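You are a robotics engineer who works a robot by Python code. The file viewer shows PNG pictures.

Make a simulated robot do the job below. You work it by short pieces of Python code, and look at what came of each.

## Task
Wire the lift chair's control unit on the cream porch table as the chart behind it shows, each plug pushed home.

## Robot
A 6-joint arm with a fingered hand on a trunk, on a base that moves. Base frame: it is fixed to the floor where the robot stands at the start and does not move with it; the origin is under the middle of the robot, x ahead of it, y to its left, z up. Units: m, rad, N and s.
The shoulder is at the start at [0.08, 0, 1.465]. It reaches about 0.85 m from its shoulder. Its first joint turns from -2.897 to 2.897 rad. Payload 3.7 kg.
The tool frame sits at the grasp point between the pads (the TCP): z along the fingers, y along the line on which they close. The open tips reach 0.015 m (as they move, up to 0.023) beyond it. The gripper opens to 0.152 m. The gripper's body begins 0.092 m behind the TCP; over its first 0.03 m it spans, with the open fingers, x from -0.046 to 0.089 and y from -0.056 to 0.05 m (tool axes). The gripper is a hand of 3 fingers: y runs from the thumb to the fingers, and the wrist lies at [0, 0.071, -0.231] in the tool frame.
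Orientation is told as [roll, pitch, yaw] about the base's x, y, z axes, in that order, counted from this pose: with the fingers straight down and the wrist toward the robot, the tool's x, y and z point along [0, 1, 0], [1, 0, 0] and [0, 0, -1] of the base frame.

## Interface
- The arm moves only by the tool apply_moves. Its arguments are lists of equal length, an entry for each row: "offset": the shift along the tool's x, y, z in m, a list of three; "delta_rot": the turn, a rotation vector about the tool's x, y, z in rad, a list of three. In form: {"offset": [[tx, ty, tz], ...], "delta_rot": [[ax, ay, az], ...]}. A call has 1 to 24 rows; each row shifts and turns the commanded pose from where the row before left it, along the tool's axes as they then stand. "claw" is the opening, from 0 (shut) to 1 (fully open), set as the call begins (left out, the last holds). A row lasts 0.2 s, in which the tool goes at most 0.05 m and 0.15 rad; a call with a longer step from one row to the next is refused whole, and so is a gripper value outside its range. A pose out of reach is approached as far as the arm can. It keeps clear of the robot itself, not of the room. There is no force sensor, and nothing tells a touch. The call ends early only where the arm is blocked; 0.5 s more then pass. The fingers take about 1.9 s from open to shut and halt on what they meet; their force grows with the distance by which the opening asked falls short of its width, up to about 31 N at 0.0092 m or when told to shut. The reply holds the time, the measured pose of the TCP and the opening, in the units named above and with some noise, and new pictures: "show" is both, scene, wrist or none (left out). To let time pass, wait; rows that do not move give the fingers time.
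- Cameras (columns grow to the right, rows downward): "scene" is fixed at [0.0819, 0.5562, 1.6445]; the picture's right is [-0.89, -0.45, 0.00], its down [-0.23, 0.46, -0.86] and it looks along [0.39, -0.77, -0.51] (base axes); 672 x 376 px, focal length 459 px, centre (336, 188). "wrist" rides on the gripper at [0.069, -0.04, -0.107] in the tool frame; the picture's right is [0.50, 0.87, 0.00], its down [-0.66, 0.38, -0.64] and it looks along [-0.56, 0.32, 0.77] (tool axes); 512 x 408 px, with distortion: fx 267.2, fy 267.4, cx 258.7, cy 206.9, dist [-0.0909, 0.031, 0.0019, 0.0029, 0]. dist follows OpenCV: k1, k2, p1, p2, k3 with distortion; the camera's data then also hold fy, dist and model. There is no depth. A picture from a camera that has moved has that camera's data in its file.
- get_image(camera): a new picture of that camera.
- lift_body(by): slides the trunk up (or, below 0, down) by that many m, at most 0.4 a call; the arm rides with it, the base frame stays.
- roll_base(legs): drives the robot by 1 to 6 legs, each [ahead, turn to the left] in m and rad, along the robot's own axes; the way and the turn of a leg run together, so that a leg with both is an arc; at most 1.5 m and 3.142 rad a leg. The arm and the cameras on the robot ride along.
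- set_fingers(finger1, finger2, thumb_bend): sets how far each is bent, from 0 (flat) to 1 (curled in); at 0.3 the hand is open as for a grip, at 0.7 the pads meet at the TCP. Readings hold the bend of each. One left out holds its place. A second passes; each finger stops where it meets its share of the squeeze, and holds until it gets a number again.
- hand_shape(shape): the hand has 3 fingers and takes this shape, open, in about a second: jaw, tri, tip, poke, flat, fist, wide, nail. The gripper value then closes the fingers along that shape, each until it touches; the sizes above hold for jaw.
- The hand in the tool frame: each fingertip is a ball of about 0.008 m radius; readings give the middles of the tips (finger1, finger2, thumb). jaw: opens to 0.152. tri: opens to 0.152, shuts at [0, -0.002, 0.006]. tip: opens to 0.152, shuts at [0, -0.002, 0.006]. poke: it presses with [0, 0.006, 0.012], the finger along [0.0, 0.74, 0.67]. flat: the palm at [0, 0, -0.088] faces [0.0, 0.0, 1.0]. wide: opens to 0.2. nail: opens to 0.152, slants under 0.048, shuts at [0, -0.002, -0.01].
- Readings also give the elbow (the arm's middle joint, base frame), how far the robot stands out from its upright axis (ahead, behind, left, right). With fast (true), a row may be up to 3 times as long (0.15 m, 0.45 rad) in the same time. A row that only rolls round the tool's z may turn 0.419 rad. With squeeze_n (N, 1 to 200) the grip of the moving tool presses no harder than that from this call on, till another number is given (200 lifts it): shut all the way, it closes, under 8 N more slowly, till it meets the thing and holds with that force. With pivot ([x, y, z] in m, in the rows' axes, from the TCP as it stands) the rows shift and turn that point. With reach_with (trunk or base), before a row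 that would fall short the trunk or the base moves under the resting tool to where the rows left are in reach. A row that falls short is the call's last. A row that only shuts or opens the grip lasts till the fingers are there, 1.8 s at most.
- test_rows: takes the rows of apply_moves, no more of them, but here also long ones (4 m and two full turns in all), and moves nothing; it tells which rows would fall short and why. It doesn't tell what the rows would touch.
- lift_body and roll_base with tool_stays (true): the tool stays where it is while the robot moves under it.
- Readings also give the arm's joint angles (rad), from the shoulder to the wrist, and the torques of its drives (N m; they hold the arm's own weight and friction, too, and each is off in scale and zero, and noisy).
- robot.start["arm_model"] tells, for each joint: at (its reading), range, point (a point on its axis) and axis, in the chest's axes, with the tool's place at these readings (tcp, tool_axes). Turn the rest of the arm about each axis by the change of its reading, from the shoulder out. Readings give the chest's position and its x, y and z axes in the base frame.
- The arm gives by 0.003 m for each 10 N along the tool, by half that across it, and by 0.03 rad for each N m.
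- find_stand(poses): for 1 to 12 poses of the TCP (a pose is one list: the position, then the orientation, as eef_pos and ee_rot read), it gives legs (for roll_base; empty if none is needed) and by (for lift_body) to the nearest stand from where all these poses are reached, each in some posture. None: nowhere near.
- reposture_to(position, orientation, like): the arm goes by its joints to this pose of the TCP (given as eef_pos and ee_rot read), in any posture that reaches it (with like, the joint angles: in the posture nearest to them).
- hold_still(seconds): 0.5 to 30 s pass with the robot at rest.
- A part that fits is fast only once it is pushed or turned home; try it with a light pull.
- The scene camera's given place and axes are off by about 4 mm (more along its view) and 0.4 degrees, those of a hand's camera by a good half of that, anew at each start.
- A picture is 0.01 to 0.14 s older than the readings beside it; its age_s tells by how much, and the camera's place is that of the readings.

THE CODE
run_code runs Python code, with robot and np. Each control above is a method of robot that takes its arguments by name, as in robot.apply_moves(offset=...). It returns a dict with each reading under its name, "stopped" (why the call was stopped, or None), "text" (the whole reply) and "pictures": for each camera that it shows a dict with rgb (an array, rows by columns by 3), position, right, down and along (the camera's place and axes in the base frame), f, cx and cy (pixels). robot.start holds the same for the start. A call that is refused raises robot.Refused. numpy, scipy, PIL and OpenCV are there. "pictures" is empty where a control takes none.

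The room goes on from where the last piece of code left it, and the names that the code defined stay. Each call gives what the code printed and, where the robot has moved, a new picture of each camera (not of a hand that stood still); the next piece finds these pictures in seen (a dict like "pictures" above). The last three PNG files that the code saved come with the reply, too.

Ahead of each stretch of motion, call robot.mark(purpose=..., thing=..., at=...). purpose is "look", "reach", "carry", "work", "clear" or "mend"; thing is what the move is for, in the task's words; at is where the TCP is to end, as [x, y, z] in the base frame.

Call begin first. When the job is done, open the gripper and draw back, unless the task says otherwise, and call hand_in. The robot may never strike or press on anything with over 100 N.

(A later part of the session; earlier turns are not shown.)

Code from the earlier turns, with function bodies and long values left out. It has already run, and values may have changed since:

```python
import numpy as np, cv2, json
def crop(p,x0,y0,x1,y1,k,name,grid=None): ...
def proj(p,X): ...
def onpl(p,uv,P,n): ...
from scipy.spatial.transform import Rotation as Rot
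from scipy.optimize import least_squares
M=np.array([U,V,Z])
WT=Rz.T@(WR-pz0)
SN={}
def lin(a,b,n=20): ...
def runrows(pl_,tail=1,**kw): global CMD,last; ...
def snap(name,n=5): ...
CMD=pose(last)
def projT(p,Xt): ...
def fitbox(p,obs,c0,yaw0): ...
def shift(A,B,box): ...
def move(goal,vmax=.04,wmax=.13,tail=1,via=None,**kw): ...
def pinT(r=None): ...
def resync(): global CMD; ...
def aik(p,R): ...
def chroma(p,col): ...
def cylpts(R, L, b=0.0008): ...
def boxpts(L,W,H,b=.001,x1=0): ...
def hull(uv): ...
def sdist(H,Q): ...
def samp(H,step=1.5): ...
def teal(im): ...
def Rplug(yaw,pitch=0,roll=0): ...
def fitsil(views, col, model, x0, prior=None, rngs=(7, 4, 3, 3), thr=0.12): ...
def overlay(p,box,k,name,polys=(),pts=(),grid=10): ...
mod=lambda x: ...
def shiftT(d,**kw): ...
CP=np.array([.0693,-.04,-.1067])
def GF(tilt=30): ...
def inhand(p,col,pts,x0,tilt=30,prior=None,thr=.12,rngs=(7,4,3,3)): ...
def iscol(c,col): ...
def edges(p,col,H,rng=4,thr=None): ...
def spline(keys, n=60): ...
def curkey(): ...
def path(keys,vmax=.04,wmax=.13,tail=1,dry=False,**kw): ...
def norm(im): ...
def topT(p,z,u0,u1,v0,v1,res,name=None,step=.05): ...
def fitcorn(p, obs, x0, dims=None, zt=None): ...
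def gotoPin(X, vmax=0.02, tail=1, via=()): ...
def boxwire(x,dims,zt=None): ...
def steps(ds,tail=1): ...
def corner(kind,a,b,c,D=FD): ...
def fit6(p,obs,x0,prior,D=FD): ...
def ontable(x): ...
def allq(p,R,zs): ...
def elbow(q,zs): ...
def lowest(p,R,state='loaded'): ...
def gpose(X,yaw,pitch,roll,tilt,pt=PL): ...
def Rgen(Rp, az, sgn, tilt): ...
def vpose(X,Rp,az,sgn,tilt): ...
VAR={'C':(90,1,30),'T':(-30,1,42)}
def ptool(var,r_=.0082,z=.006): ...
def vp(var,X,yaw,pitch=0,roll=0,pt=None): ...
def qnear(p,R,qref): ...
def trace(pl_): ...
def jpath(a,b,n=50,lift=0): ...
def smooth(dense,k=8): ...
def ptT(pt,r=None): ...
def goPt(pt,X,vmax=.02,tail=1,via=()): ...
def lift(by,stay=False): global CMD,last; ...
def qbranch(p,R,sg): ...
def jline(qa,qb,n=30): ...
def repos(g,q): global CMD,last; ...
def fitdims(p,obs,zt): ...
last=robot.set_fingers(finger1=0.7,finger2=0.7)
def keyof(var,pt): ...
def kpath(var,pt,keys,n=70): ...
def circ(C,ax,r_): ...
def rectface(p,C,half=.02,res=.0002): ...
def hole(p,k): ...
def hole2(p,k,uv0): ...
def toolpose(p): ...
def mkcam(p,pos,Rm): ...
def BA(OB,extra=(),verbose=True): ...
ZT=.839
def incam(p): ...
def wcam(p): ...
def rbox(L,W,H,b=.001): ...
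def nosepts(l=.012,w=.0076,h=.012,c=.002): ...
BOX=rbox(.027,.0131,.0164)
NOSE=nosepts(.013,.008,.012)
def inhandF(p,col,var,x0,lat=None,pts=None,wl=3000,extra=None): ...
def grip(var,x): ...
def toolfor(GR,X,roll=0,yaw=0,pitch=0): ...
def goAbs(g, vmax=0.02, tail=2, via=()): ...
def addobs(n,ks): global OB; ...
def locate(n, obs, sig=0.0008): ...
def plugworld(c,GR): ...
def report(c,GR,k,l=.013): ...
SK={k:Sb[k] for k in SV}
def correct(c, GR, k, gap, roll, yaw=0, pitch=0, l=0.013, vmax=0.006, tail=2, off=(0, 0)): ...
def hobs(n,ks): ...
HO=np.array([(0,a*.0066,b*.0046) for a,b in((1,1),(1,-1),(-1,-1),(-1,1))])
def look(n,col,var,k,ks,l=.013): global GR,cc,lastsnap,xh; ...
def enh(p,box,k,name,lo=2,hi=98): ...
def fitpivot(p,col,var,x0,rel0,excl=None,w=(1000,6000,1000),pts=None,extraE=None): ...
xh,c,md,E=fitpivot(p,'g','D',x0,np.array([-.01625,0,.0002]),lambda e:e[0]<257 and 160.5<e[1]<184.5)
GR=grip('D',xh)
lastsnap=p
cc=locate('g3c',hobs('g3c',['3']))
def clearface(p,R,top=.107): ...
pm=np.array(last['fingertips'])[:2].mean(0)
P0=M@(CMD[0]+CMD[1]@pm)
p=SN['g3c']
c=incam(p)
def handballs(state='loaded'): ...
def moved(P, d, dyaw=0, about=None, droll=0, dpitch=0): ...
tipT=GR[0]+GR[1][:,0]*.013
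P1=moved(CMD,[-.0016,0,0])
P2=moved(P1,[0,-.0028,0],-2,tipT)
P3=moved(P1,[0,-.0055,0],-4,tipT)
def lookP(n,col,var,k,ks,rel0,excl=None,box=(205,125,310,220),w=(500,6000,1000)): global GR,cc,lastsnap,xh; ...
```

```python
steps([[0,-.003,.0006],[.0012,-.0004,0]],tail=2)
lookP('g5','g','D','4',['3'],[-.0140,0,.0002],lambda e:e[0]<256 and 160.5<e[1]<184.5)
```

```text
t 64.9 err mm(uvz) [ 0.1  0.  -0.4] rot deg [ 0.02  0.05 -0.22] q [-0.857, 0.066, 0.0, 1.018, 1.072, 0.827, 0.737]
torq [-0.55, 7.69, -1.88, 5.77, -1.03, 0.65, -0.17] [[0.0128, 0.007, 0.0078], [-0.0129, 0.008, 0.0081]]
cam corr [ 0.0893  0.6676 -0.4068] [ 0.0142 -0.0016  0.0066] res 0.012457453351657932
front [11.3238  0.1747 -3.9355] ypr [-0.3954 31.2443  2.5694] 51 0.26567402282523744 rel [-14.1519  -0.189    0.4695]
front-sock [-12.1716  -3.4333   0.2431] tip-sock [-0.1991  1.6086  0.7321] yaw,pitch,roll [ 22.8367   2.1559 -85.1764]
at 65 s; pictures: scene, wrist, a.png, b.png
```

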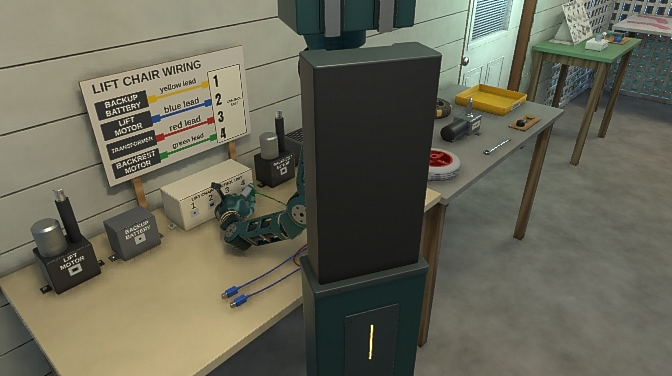

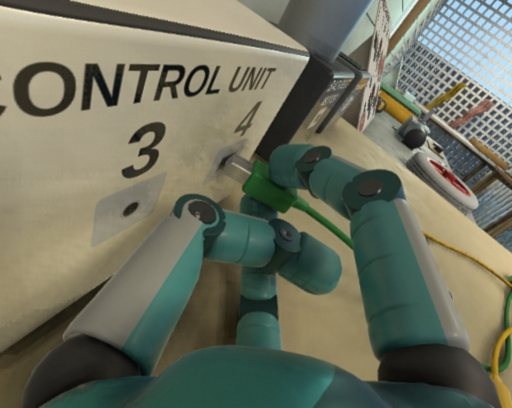

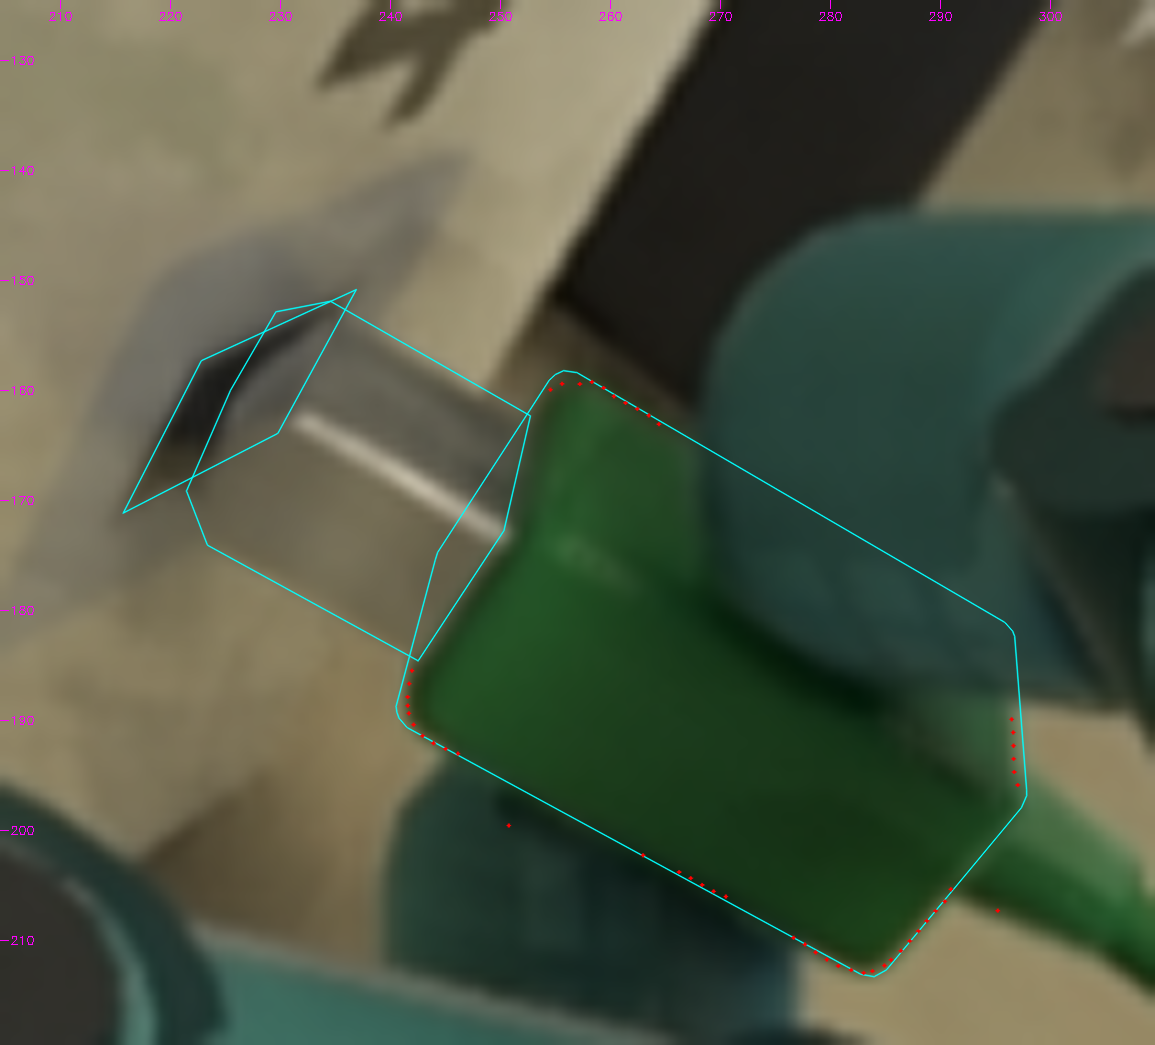

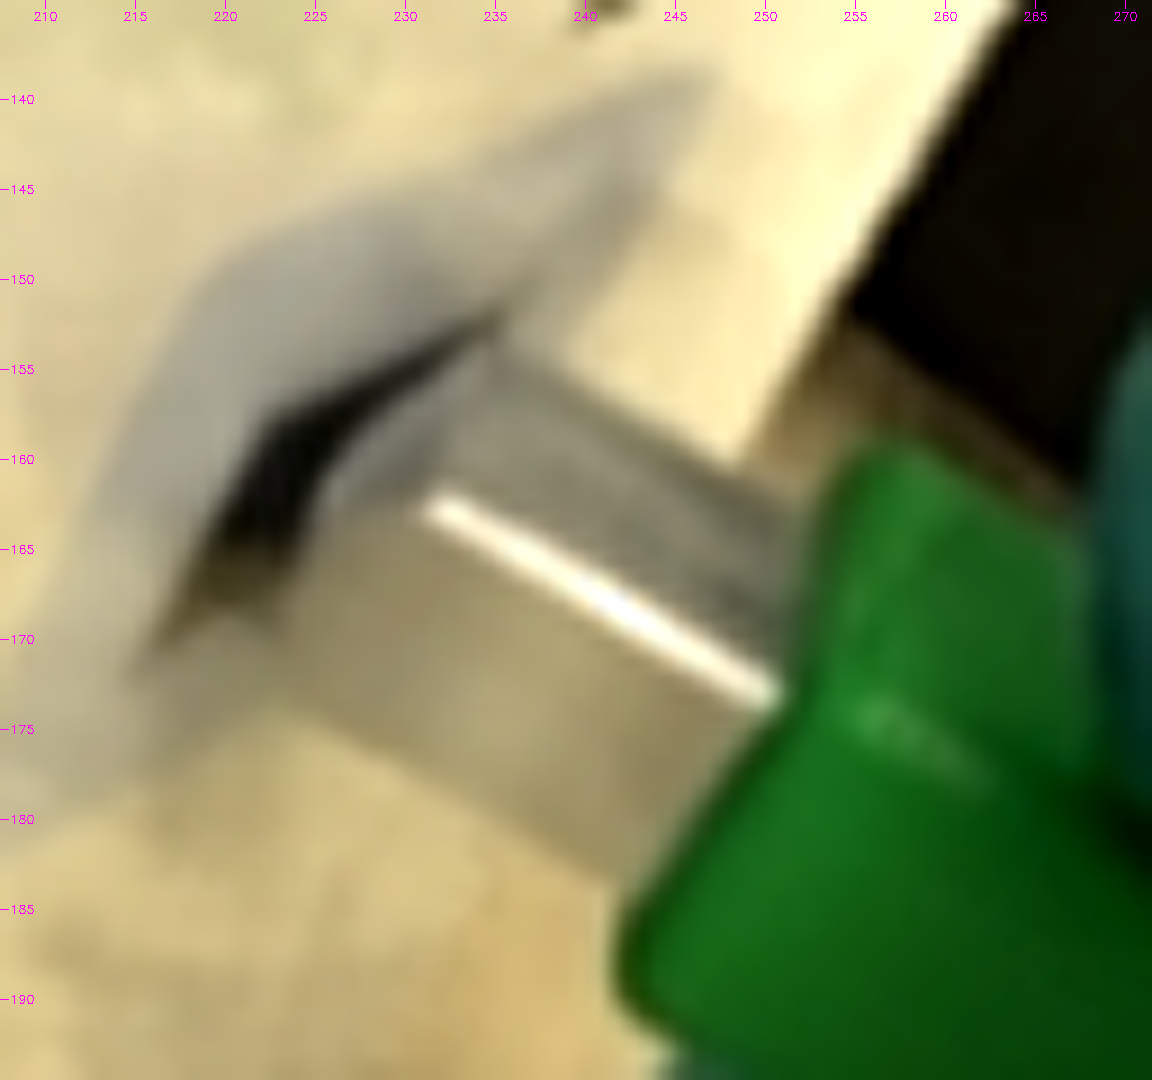

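```python
steps([[.0015,.0001,0],[.0017,.0002,0]],tail=2)
lookP('g6','g','D','4',['3'],[-.0140,0,.0002],lambda e:e[0]<256 and 160.5<e[1]<184.5)
```

```text
t 66.0 err mm(uvz) [-0.1  0.3  0.3] rot deg [ 0.02  0.05 -0.22] q [-0.855, 0.079, 0.0, 1.0, 1.066, 0.829, 0.742]
torq [-0.81, 8.15, -1.85, 6.44, -1.1, 0.46, -0.17] [[0.0128, 0.007, 0.0078], [-0.0129, 0.008, 0.0081]]
cam corr [-0.2052  0.5965 -0.522 ] [0.0157 0.0032 0.0026] res 0.01519573527951934
front [ 9.6122 -0.8799 -2.4546] ypr [-5.2793 38.4405  2.1728] 45 0.24112978962131137 rel [-13.5954  -0.0507   0.0335]
front-sock [-10.8071  -1.1052   1.614 ] tip-sock [0.3845 5.3561 3.0279] yaw,pitch,roll [ 29.9992   6.2439 -88.9035]
at 66 s; pictures: scene, wrist, a.png, b.png
```

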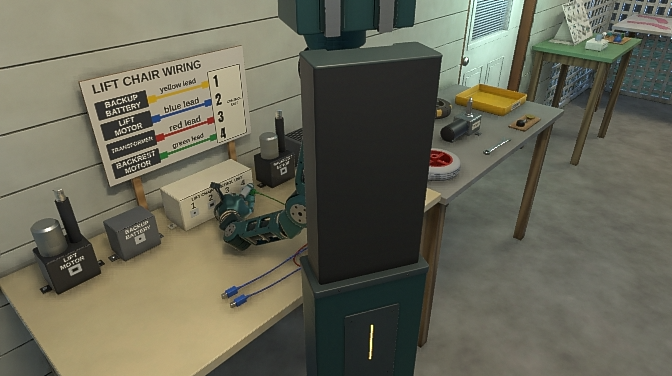

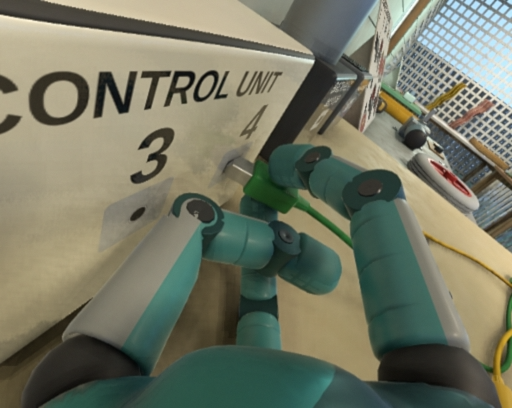

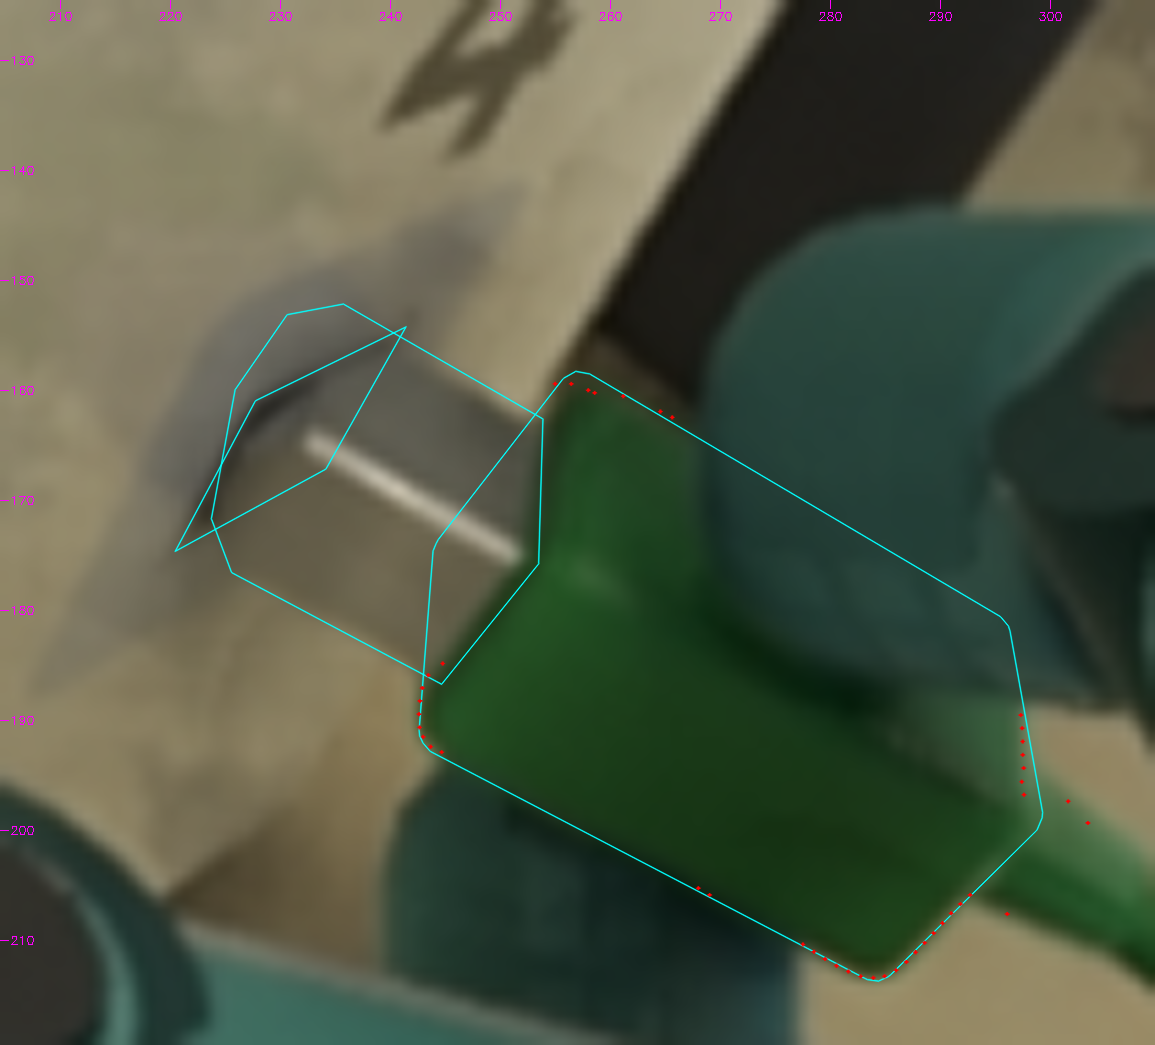

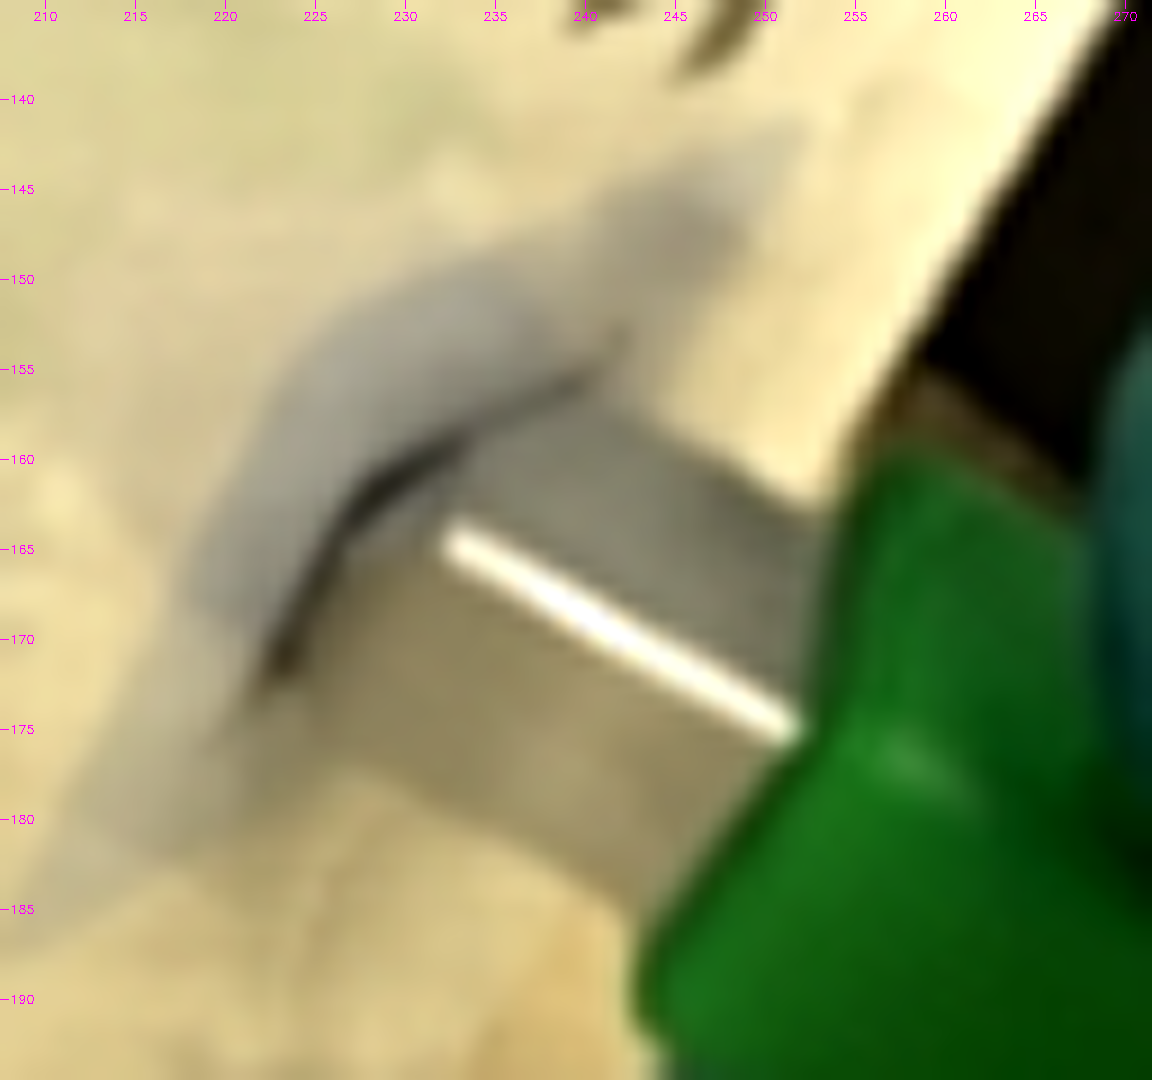

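```python
steps([[0.0002,.0015,0],[0.0001,.0018,0],[0,.0017,0]],tail=2)
xh[4]=np.radians(27)
lookP('g7','g','D','4',['3'],[-.0140,0,.0002],lambda e:e[0]<256 and 160.5<e[1]<184.5)
```

```text
t 67.0 err mm(uvz) [-0.3 -0.9  0. ] rot deg [ 0.02  0.05 -0.22] q [-0.871, 0.084, 0.0, 0.998, 1.082, 0.84, 0.73]
torq [-0.98, 8.3, -1.9, 6.17, -1.17, 0.42, -0.17] [[0.0128, 0.007, 0.0078], [-0.0129, 0.008, 0.0081]]
cam corr [-0.1249  0.6471 -0.5469] [0.0169 0.0017 0.0036] res 0.015399599991184232
front [10.0698  0.6543 -7.0613] ypr [ 2.1224 22.2319  3.2644] 57 0.25895188264419033 rel [-11.7207  -0.1553   0.6729]
front-sock [-9.9548 -1.4161  0.1182] tip-sock [2.6634 1.7094 0.0016] yaw,pitch,roll [ 13.9118  -0.5137 -83.2073]
at 67 s; pictures: scene, wrist, a.png, b.png
```

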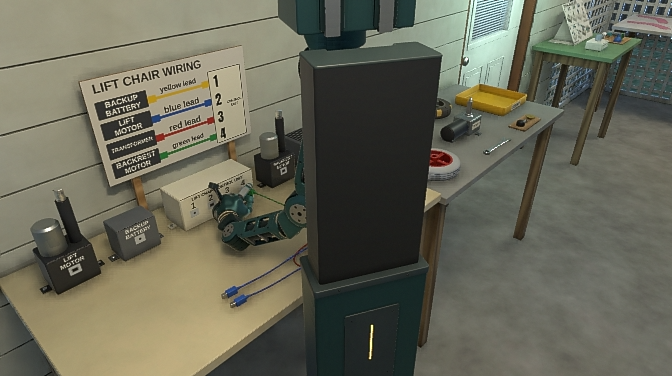

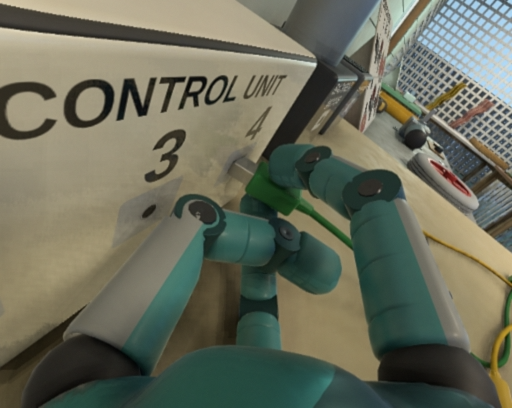

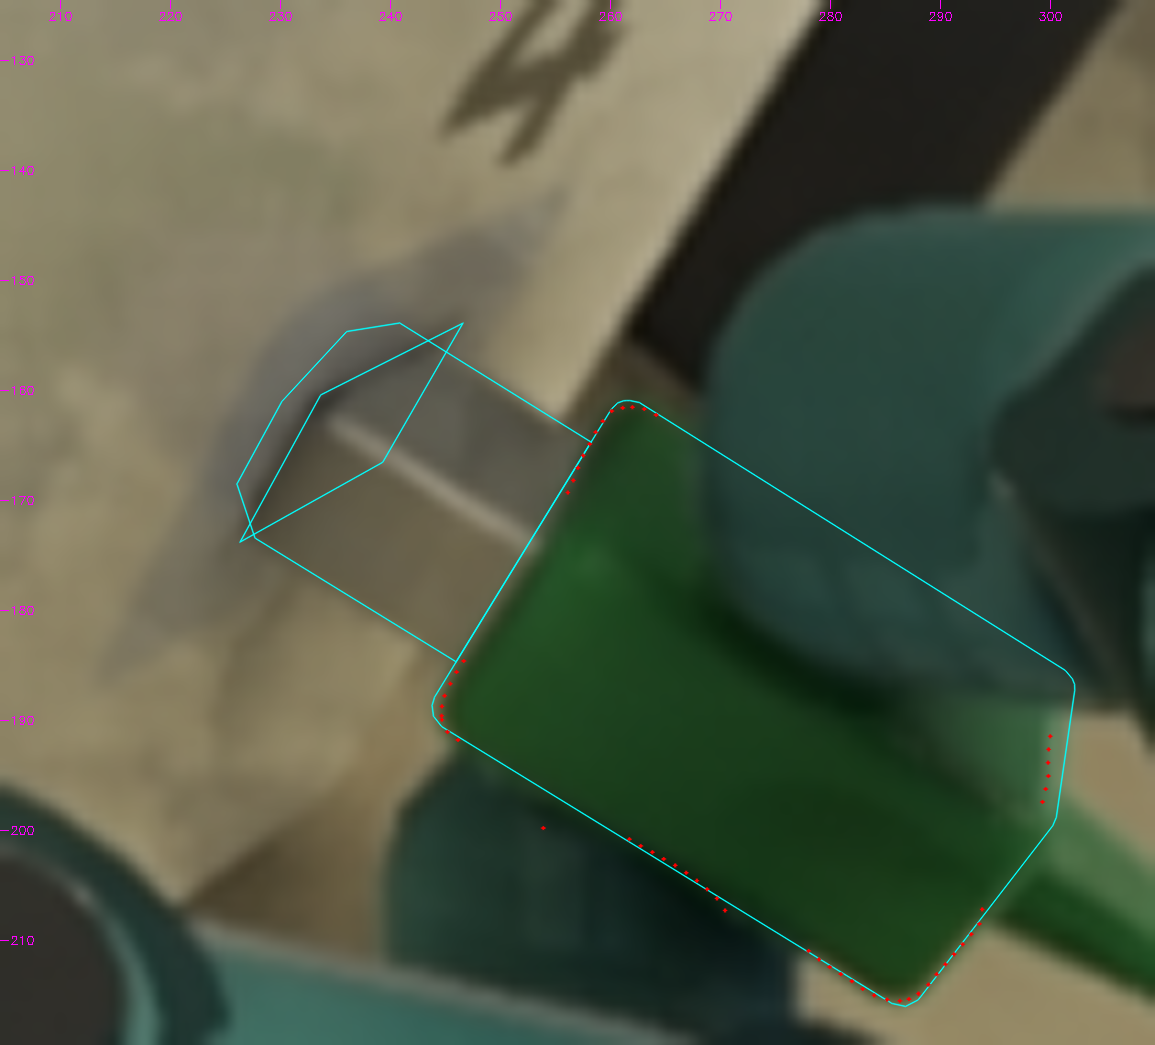

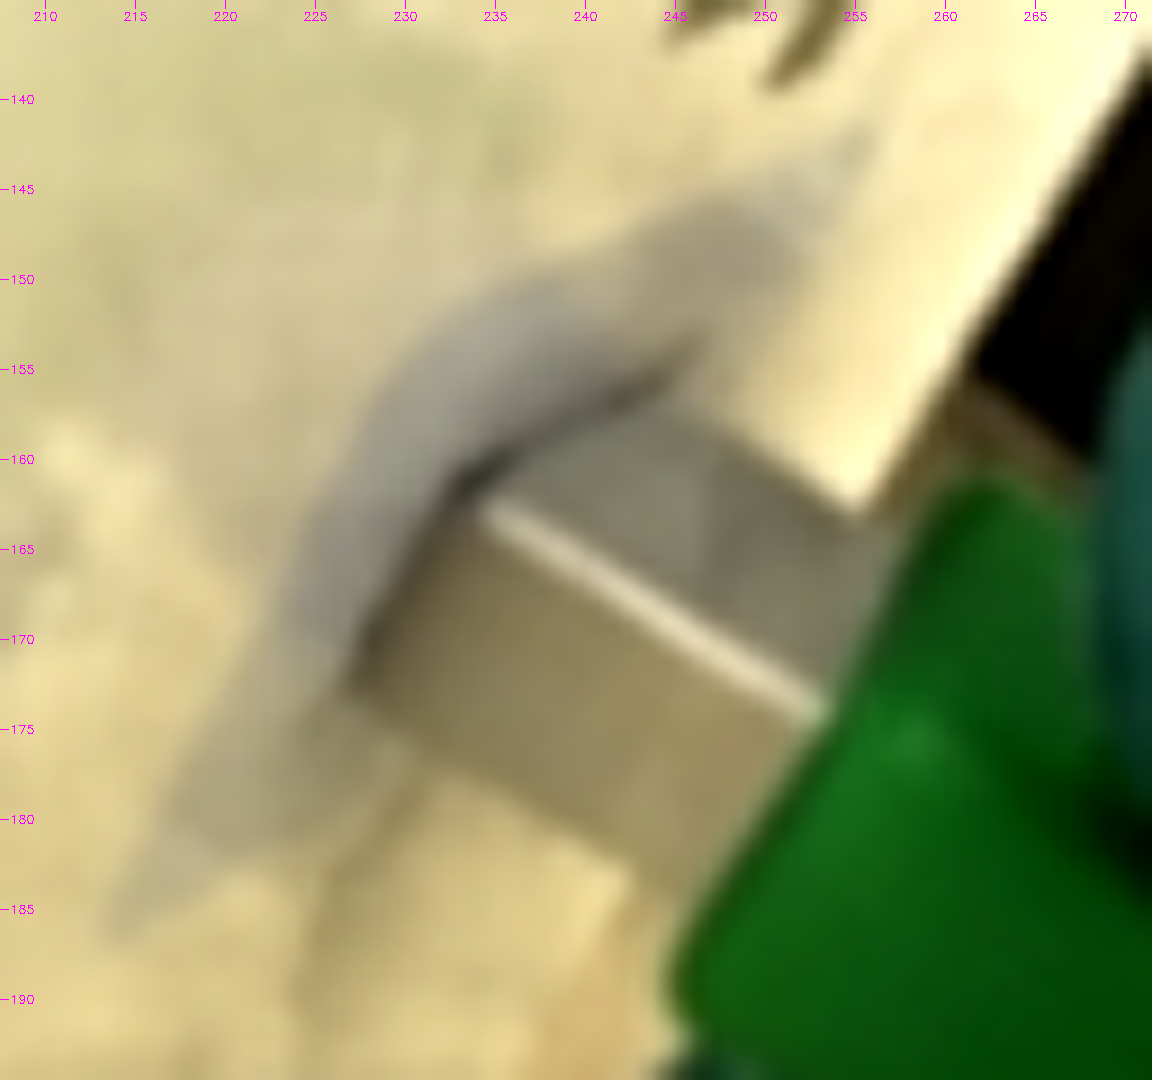

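```python
pm=np.array(last['fingertips'])[:2].mean(0)
pl_=[CMD]+[moved(CMD,[-.0007*f,.0052*f,0],8*f,pm) for f in(.25,.5,.75,1)]
print(clearface(*moved(pl_[-1],[.011,0,0])),trace(pl_)[0])
runrows(pl_,tail=2)
xh[4]=np.radians(2);xh[:3]=np.array([-.001,0,-.0109])-Rplug(0,xh[4],0)@[-.0117,0,0]
lookP('g8','g','D','4',['3'],[-.0117,0,.0002],None,w=(200,6000,1000))
```

```text
{'fing': np.float64(-0.7), 'thumb': np.float64(3.6), 'b': 9, 'c': 9} 0.12275073064231501
t 68.4 err mm(uvz) [0.5 0.3 0. ] rot deg [0.06 0.09 0.14] q [-0.824, -0.012, 0.0, 1.107, 0.908, 0.688, 0.848]
torq [-1.17, 6.35, -1.91, 6.58, -0.89, 0.69, -0.2] [[0.0128, 0.007, 0.0078], [-0.0129, 0.008, 0.0081]]
cam corr [-0.4954  0.4629 -0.7461] [ 0.0192  0.0111 -0.0006] res 0.023371320922279892
front [  8.0111  -0.7053 -10.9944] ypr [-5.1959  7.4175  1.1548] 78 0.31300504625520986 rel [-8.9677 -0.0395  1.2818]
front-sock [-13.2567   2.6626   0.0595] tip-sock [-0.4246  4.2798  1.372 ] yaw,pitch,roll [  7.183    5.7948 -86.4396]
at 68 s; pictures: scene, wrist, a.png, b.png
```

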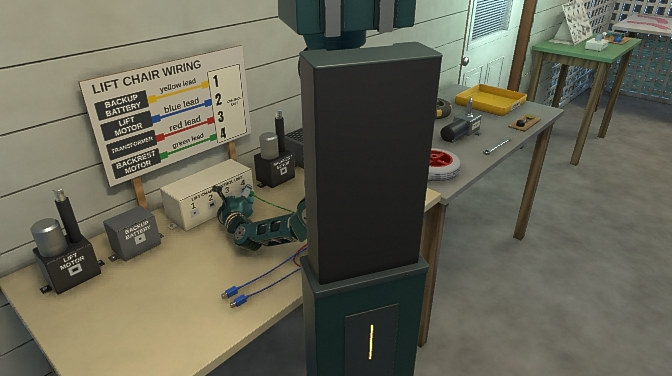

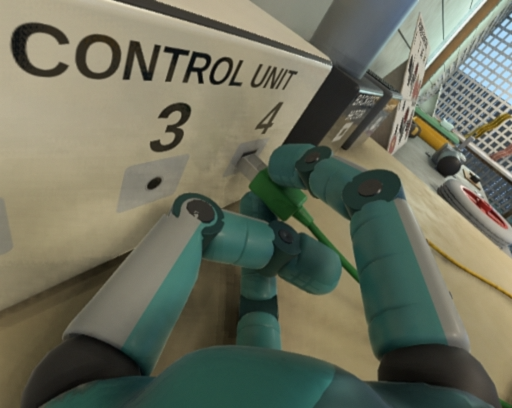

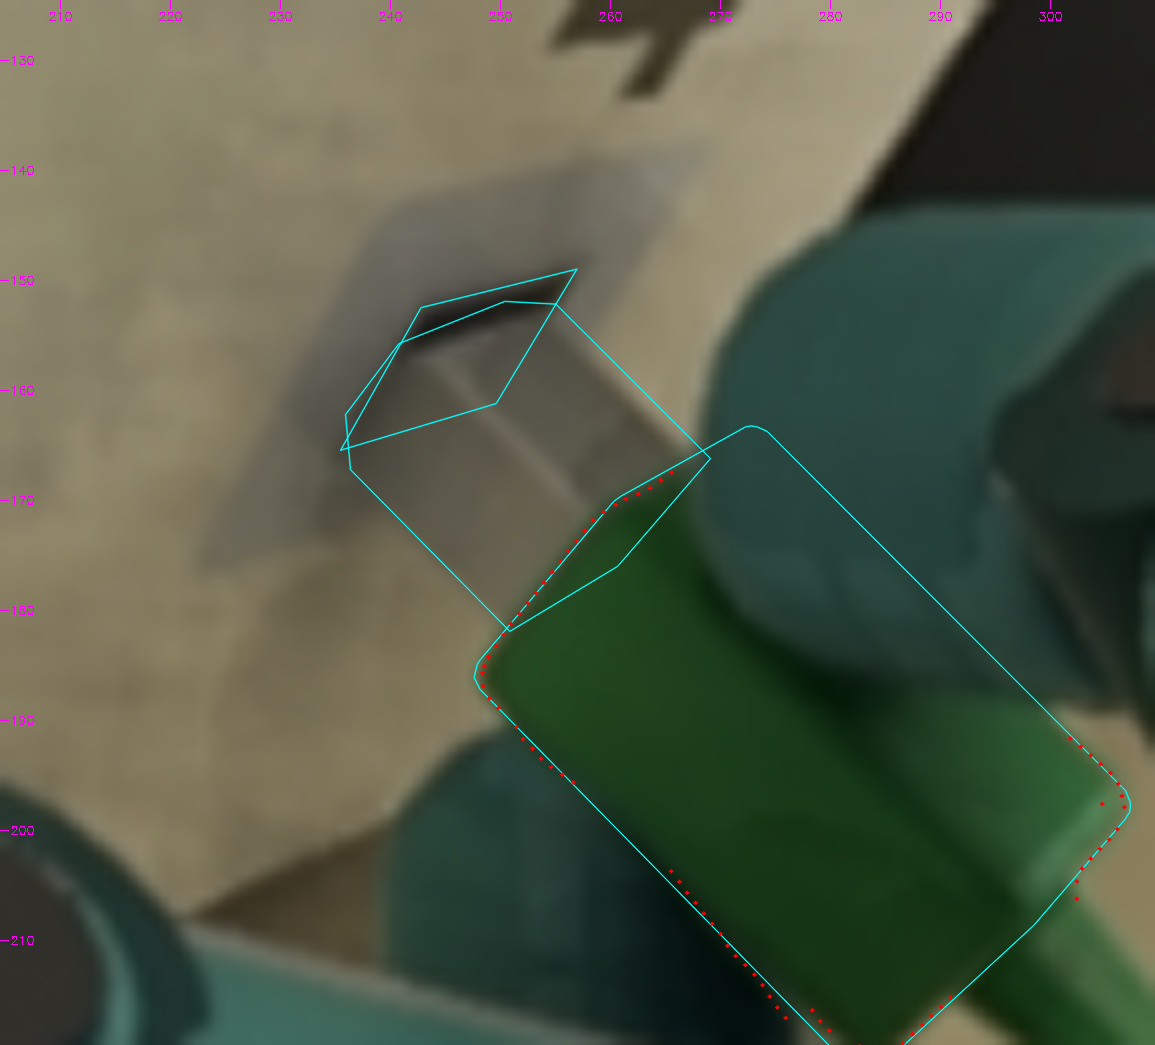

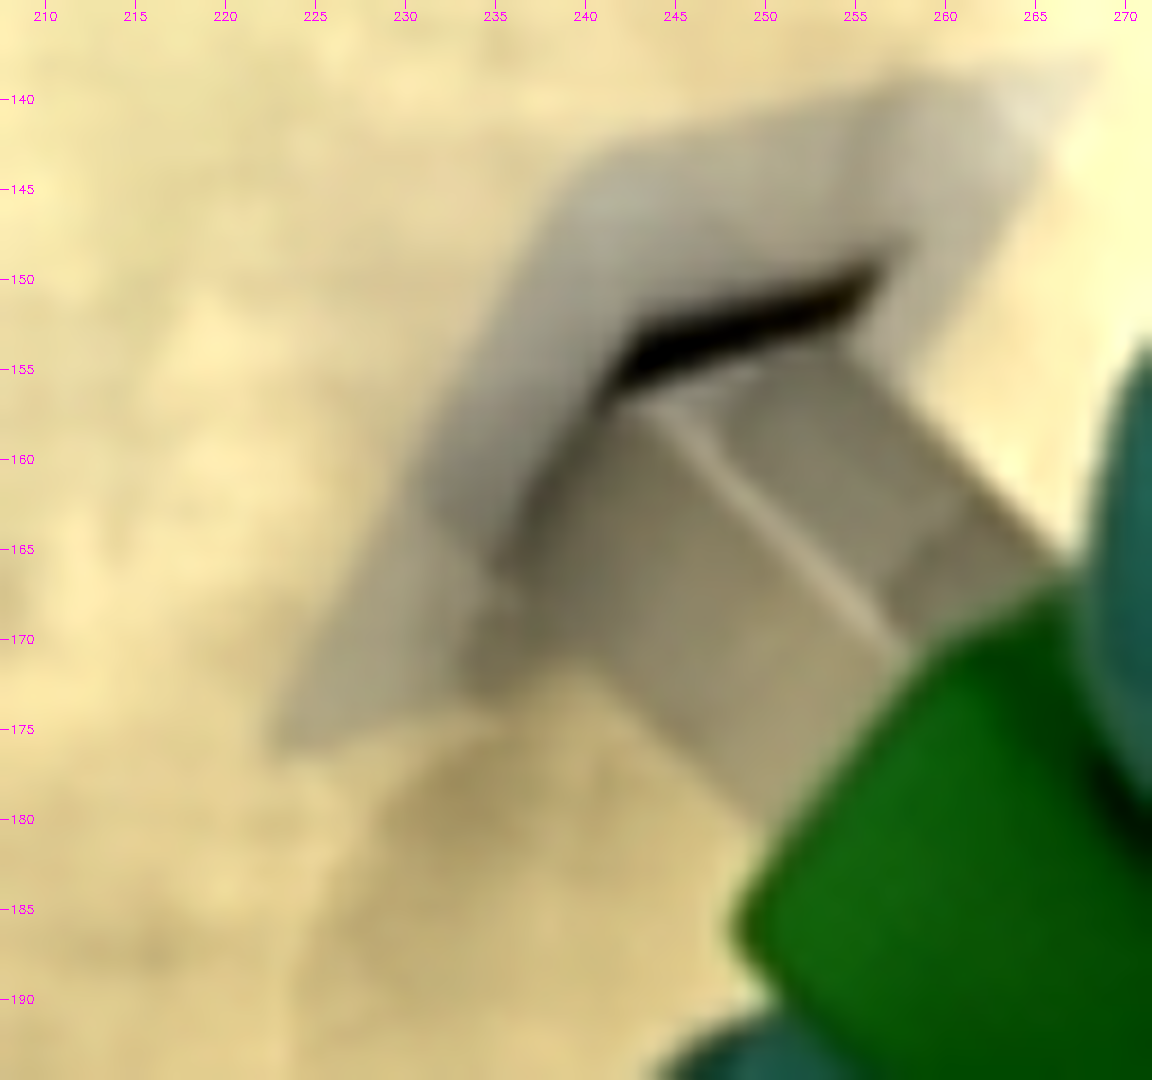

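```python
import linecache
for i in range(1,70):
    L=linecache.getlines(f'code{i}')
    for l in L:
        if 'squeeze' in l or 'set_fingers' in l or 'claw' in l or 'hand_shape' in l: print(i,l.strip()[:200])
crop(SN['g8'],200,100,512,408,3,'a.png',20)
crop(SN['g8'],215,125,325,245,9,'b.png',10)
```

```text
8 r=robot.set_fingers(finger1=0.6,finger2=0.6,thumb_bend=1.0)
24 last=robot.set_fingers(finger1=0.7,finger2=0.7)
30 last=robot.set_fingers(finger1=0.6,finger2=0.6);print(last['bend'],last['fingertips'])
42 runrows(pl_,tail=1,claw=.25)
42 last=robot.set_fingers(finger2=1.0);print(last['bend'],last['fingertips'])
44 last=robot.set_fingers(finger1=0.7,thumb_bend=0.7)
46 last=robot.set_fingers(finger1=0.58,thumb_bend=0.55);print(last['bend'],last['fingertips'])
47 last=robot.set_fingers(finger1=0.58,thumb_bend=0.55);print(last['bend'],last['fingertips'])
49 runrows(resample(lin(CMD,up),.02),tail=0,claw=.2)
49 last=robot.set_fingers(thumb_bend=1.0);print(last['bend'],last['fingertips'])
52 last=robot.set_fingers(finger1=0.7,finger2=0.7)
at 68 s; pictures: a.png, b.png
```

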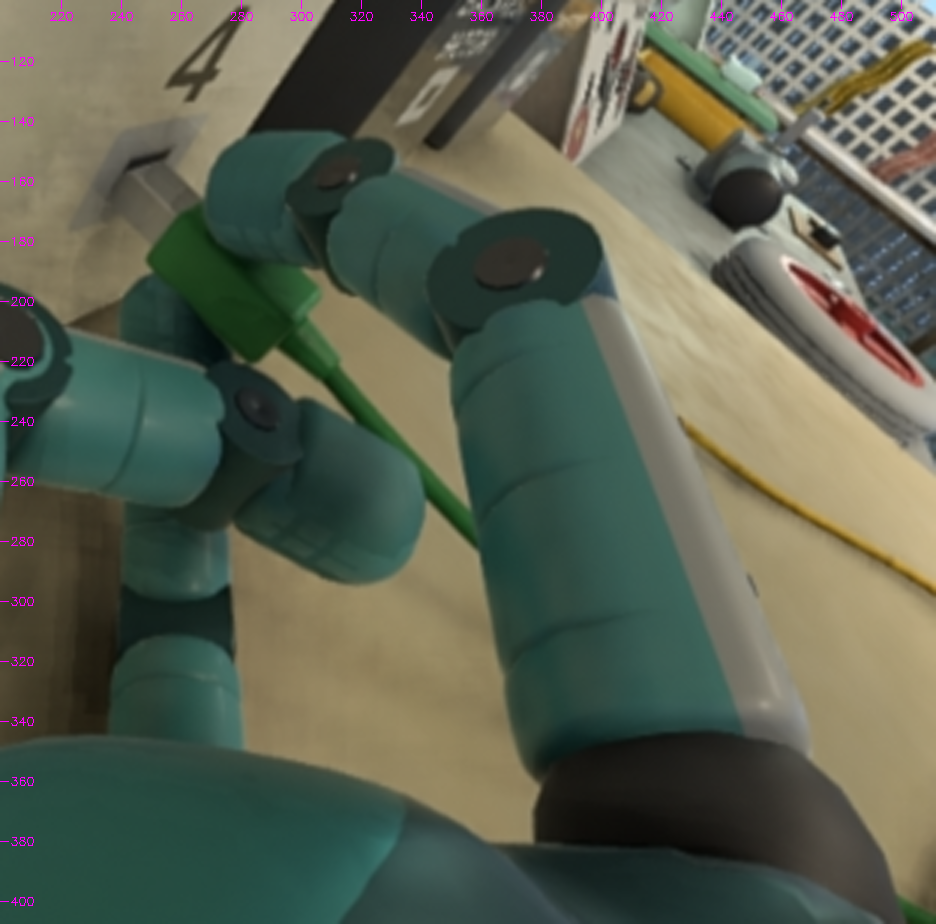

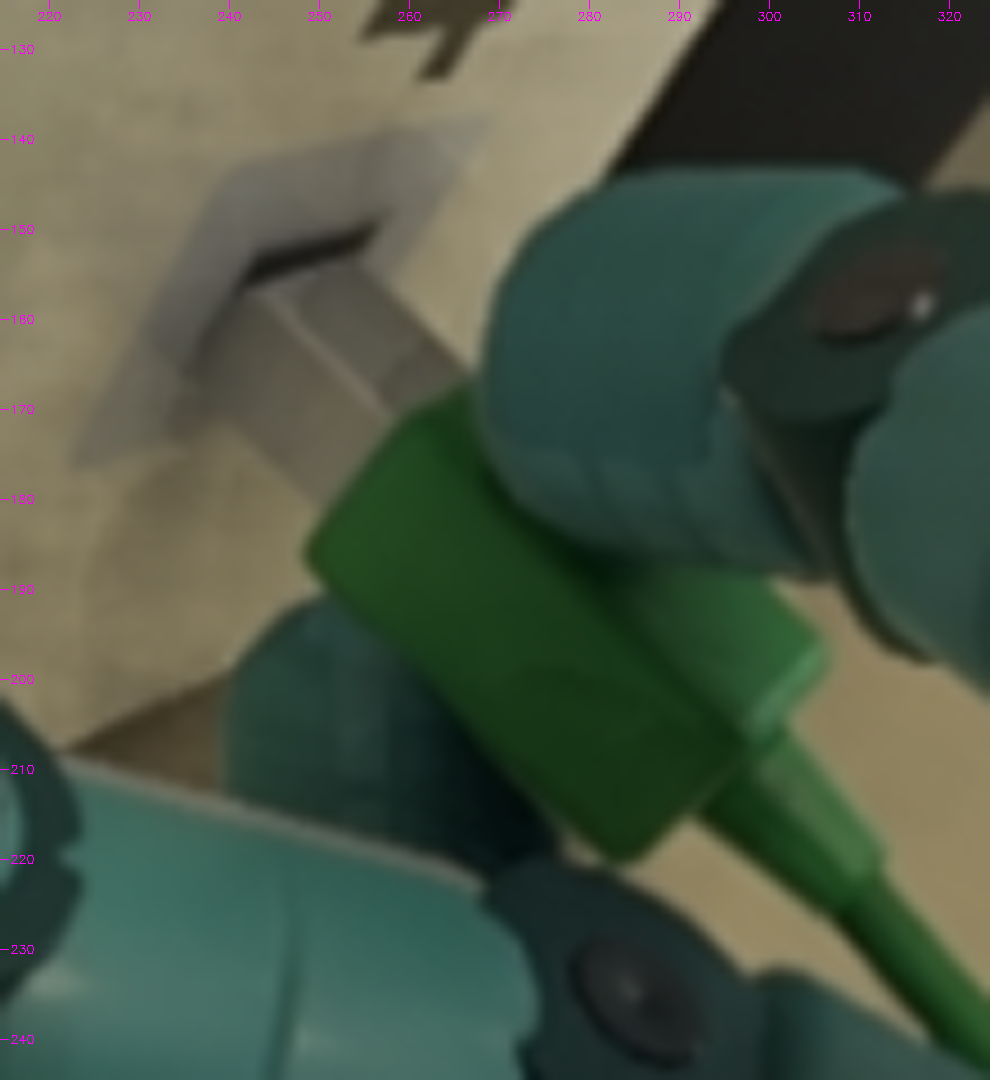

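```python
def fit2(p,col,var,x0,excl=None,wy=60,wl=5000,extraE=None,pts=None,zrel=None):
    G=Rgen(np.eye(3),*VAR[var]);c=incam(p);pts=BOX if pts is None else pts
    tm=(np.array(p['r']['fingertips'])[:2]@G.T).mean(0)
    md=lambda x,pp=pts:(pp@Rplug(*x[3:6]).T+x[:3])@G
    x=np.array(x0,float)
    for rng in (5,4,3,3):
        E=edges(p,col,hull(proj(c,md(x))),rng)
        if excl: E=np.array([e for e in E if not excl(e)])
        def f(x):
            rel=Rplug(*x[3:6]).T@(tm-x[:3])
            r_=[sdist(hull(proj(c,md(x))),E)]
            if extraE is not None: r_.append(sdist(hull(proj(c,md(x,NOSE))),np.array(extraE)))
            r0=np.concatenate(r_);r0=np.sign(r0)*np.sqrt(2*.25*(np.sqrt(1+r0**2/.25)-1))
            return np.r_[r0,rel[1]*wl,x[3]*wy,(x[5]-.02)*wy,[] if zrel is None else (rel[2]-zrel)*1000]
        o=least_squares(f,x,x_scale='jac');x=o.x
    print('front',x[:3]*1e3,'ypr',np.degrees(x[3:]),len(E),'cost',round(o.cost,2),'rel',Rplug(*x[3:6]).T@(tm-x[:3])*1e3)
    return x,c,md,E
p=SN['g8'];p['behind']=lambda e:e[1]>200 and e[0]<280
nE=[(255.5,155),(260,159.6),(265,164.3),(241,172.3),(245,176),(249,179.7)]
for wy in (10,60,200):
  for wl in (500,5000):
    x_,c,md,E=fit2(p,'g','D',xh,lambda e:e[0]>299 and e[1]>204,wy,wl,nE);report(cc,grip('D',x_),'4')
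x_,c,md,E=fit2(p,'g','D',xh,lambda e:e[0]>299 and e[1]>204,60,2000,nE)
overlay(c,(215,135,320,230),11,'a.png',[hull(proj(c,md(x_))),projT(cc,SK['4']+HO),hull(proj(c,md(x_,NOSE)))],list(E)+nE)
```

```text
front [  8.5175   1.2998 -13.8231] ypr [-1.9406  3.4995  1.9986] 69 cost 7.0 rel [-9.288  -1.4484  3.5672]
front-sock [-12.74    -0.0525  -2.0945] tip-sock [ 0.2259  0.7209 -1.5565] yaw,pitch,roll [  3.4137   2.3718 -85.0172]
front [  7.9823  -0.2965 -11.2502] ypr [-3.5245  6.1166  4.0121] 71 cost 8.8 rel [-8.9117 -0.1141  1.3364]
front-sock [-13.2836   2.4295  -0.3628] tip-sock [-0.3864  3.7743  0.5619] yaw,pitch,roll [  5.953    4.0786 -83.2795]
front [  8.6291   1.9418 -14.8943] ypr [-0.5896  1.377   1.3031] 71 cost 10.17 rel [-9.5255 -1.8939  4.2865]
front-sock [-12.6249  -1.0871  -2.7933] tip-sock [ 0.3698 -0.7774 -2.5866] yaw,pitch,roll [  1.3651   0.911  -85.5965]
front [  7.9495   0.0592 -11.7961] ypr [-1.7579  3.7993  1.977 ] 72 cost 15.13 rel [-8.8803 -0.2321  1.5146]
front-sock [-13.3145   1.9038  -0.7478] tip-sock [-0.3515  2.7472 -0.2476] yaw,pitch,roll [  3.7228   2.2053 -85.0396]
front [  8.6636   2.1306 -15.1763] ypr [-0.0805  0.7039  1.1628] 72 cost 10.66 rel [-9.6228 -2.0042  4.4543]
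front-sock [-12.5894  -1.3584  -2.9971] tip-sock [ 0.4093 -1.1949 -2.914 ] yaw,pitch,roll [  0.7206   0.3662 -85.7205]
front [  7.9574   0.3157 -11.9888] ypr [-0.1911  2.7217  1.2117] 73 cost 17.59 rel [-8.9094 -0.2632  1.5373]
front-sock [-13.3053   1.7253  -1.0144] tip-sock [-0.3208  2.3444 -0.8814] yaw,pitch,roll [  2.7295   0.5861 -85.6915]
front [  8.2725   0.899  -13.0929] ypr [-1.2591  2.9717  1.7151] 69 cost 10.98 rel [-9.14   -0.972   2.7185]
at 68 s; pictures: a.png
```

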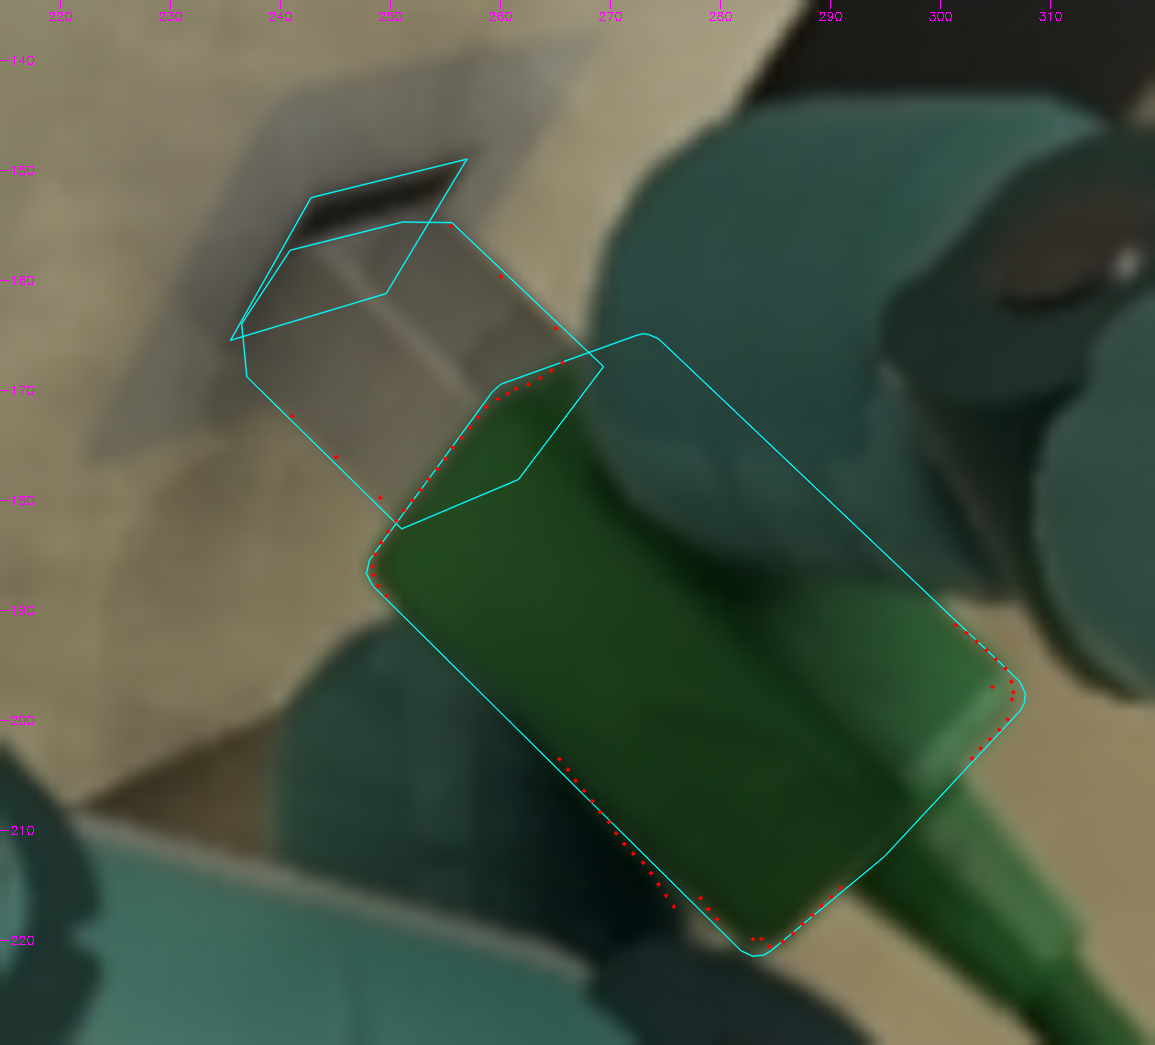

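```python
robot.mark(purpose='work',thing='green lead plug into socket 4',at=(CMD[0]+M.T@np.array([.012,-.0012,.0013])).tolist())
steps([[0,-.0012,.0013],[.0015,0,0],[.0018,0,0],[.0017,0,0]],tail=2)
xh=x_
def look2(n,col,var,k,ks,excl=None,box=(215,135,320,230),behind=lambda e:e[1]>200 and e[0]<280,wl=2000,pts=None):
    global lastsnap,xh,GR,cc
    lastsnap=p=snap(n,8);print('torq',last['joint torques'],last['fingertips'][:2])
    cc=locate(n,hobs(n,ks));p['behind']=behind
    xh,c,md,E=fit2(p,col,var,xh,excl,60,wl,pts=pts);GR=grip(var,xh);report(cc,GR,k)
    overlay(c,box,11,'a.png',[hull(proj(c,md(xh))),projT(cc,SK[k]+HO),hull(proj(c,md(xh,NOSE)))],list(E))
    enh(p,(box[0]+3,box[1]+3,box[0]+67,box[1]+63),18,'b.png')
look2('g9','g','D','4',['3'],lambda e:e[0]>299 and e[1]>204)
```

```text
t 69.7 err mm(uvz) [-0.   0.5  0.5] rot deg [0.04 0.22 0.03] q [-0.813, -0.002, 0.0, 1.105, 0.904, 0.677, 0.846]
torq [-1.01, 7.08, -1.91, 6.44, -0.98, 0.57, -0.16] [[0.0128, 0.007, 0.0078], [-0.0129, 0.008, 0.0081]]
cam corr [-0.7956  0.5125 -0.9298] [ 0.0235  0.0161 -0.0038] res 0.03121697174586302
front [  5.364    0.6013 -11.8776] ypr [-0.9103 17.9066  1.224 ] 54 cost 9.16 rel [-5.7554 -0.5903  2.919 ]
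front-sock [-11.234    0.3627   0.4423] tip-sock [1.1398 4.3231 0.8913] yaw,pitch,roll [ 17.748    1.9793 -86.1673]
at 70 s; pictures: scene, wrist, a.png, b.png
```

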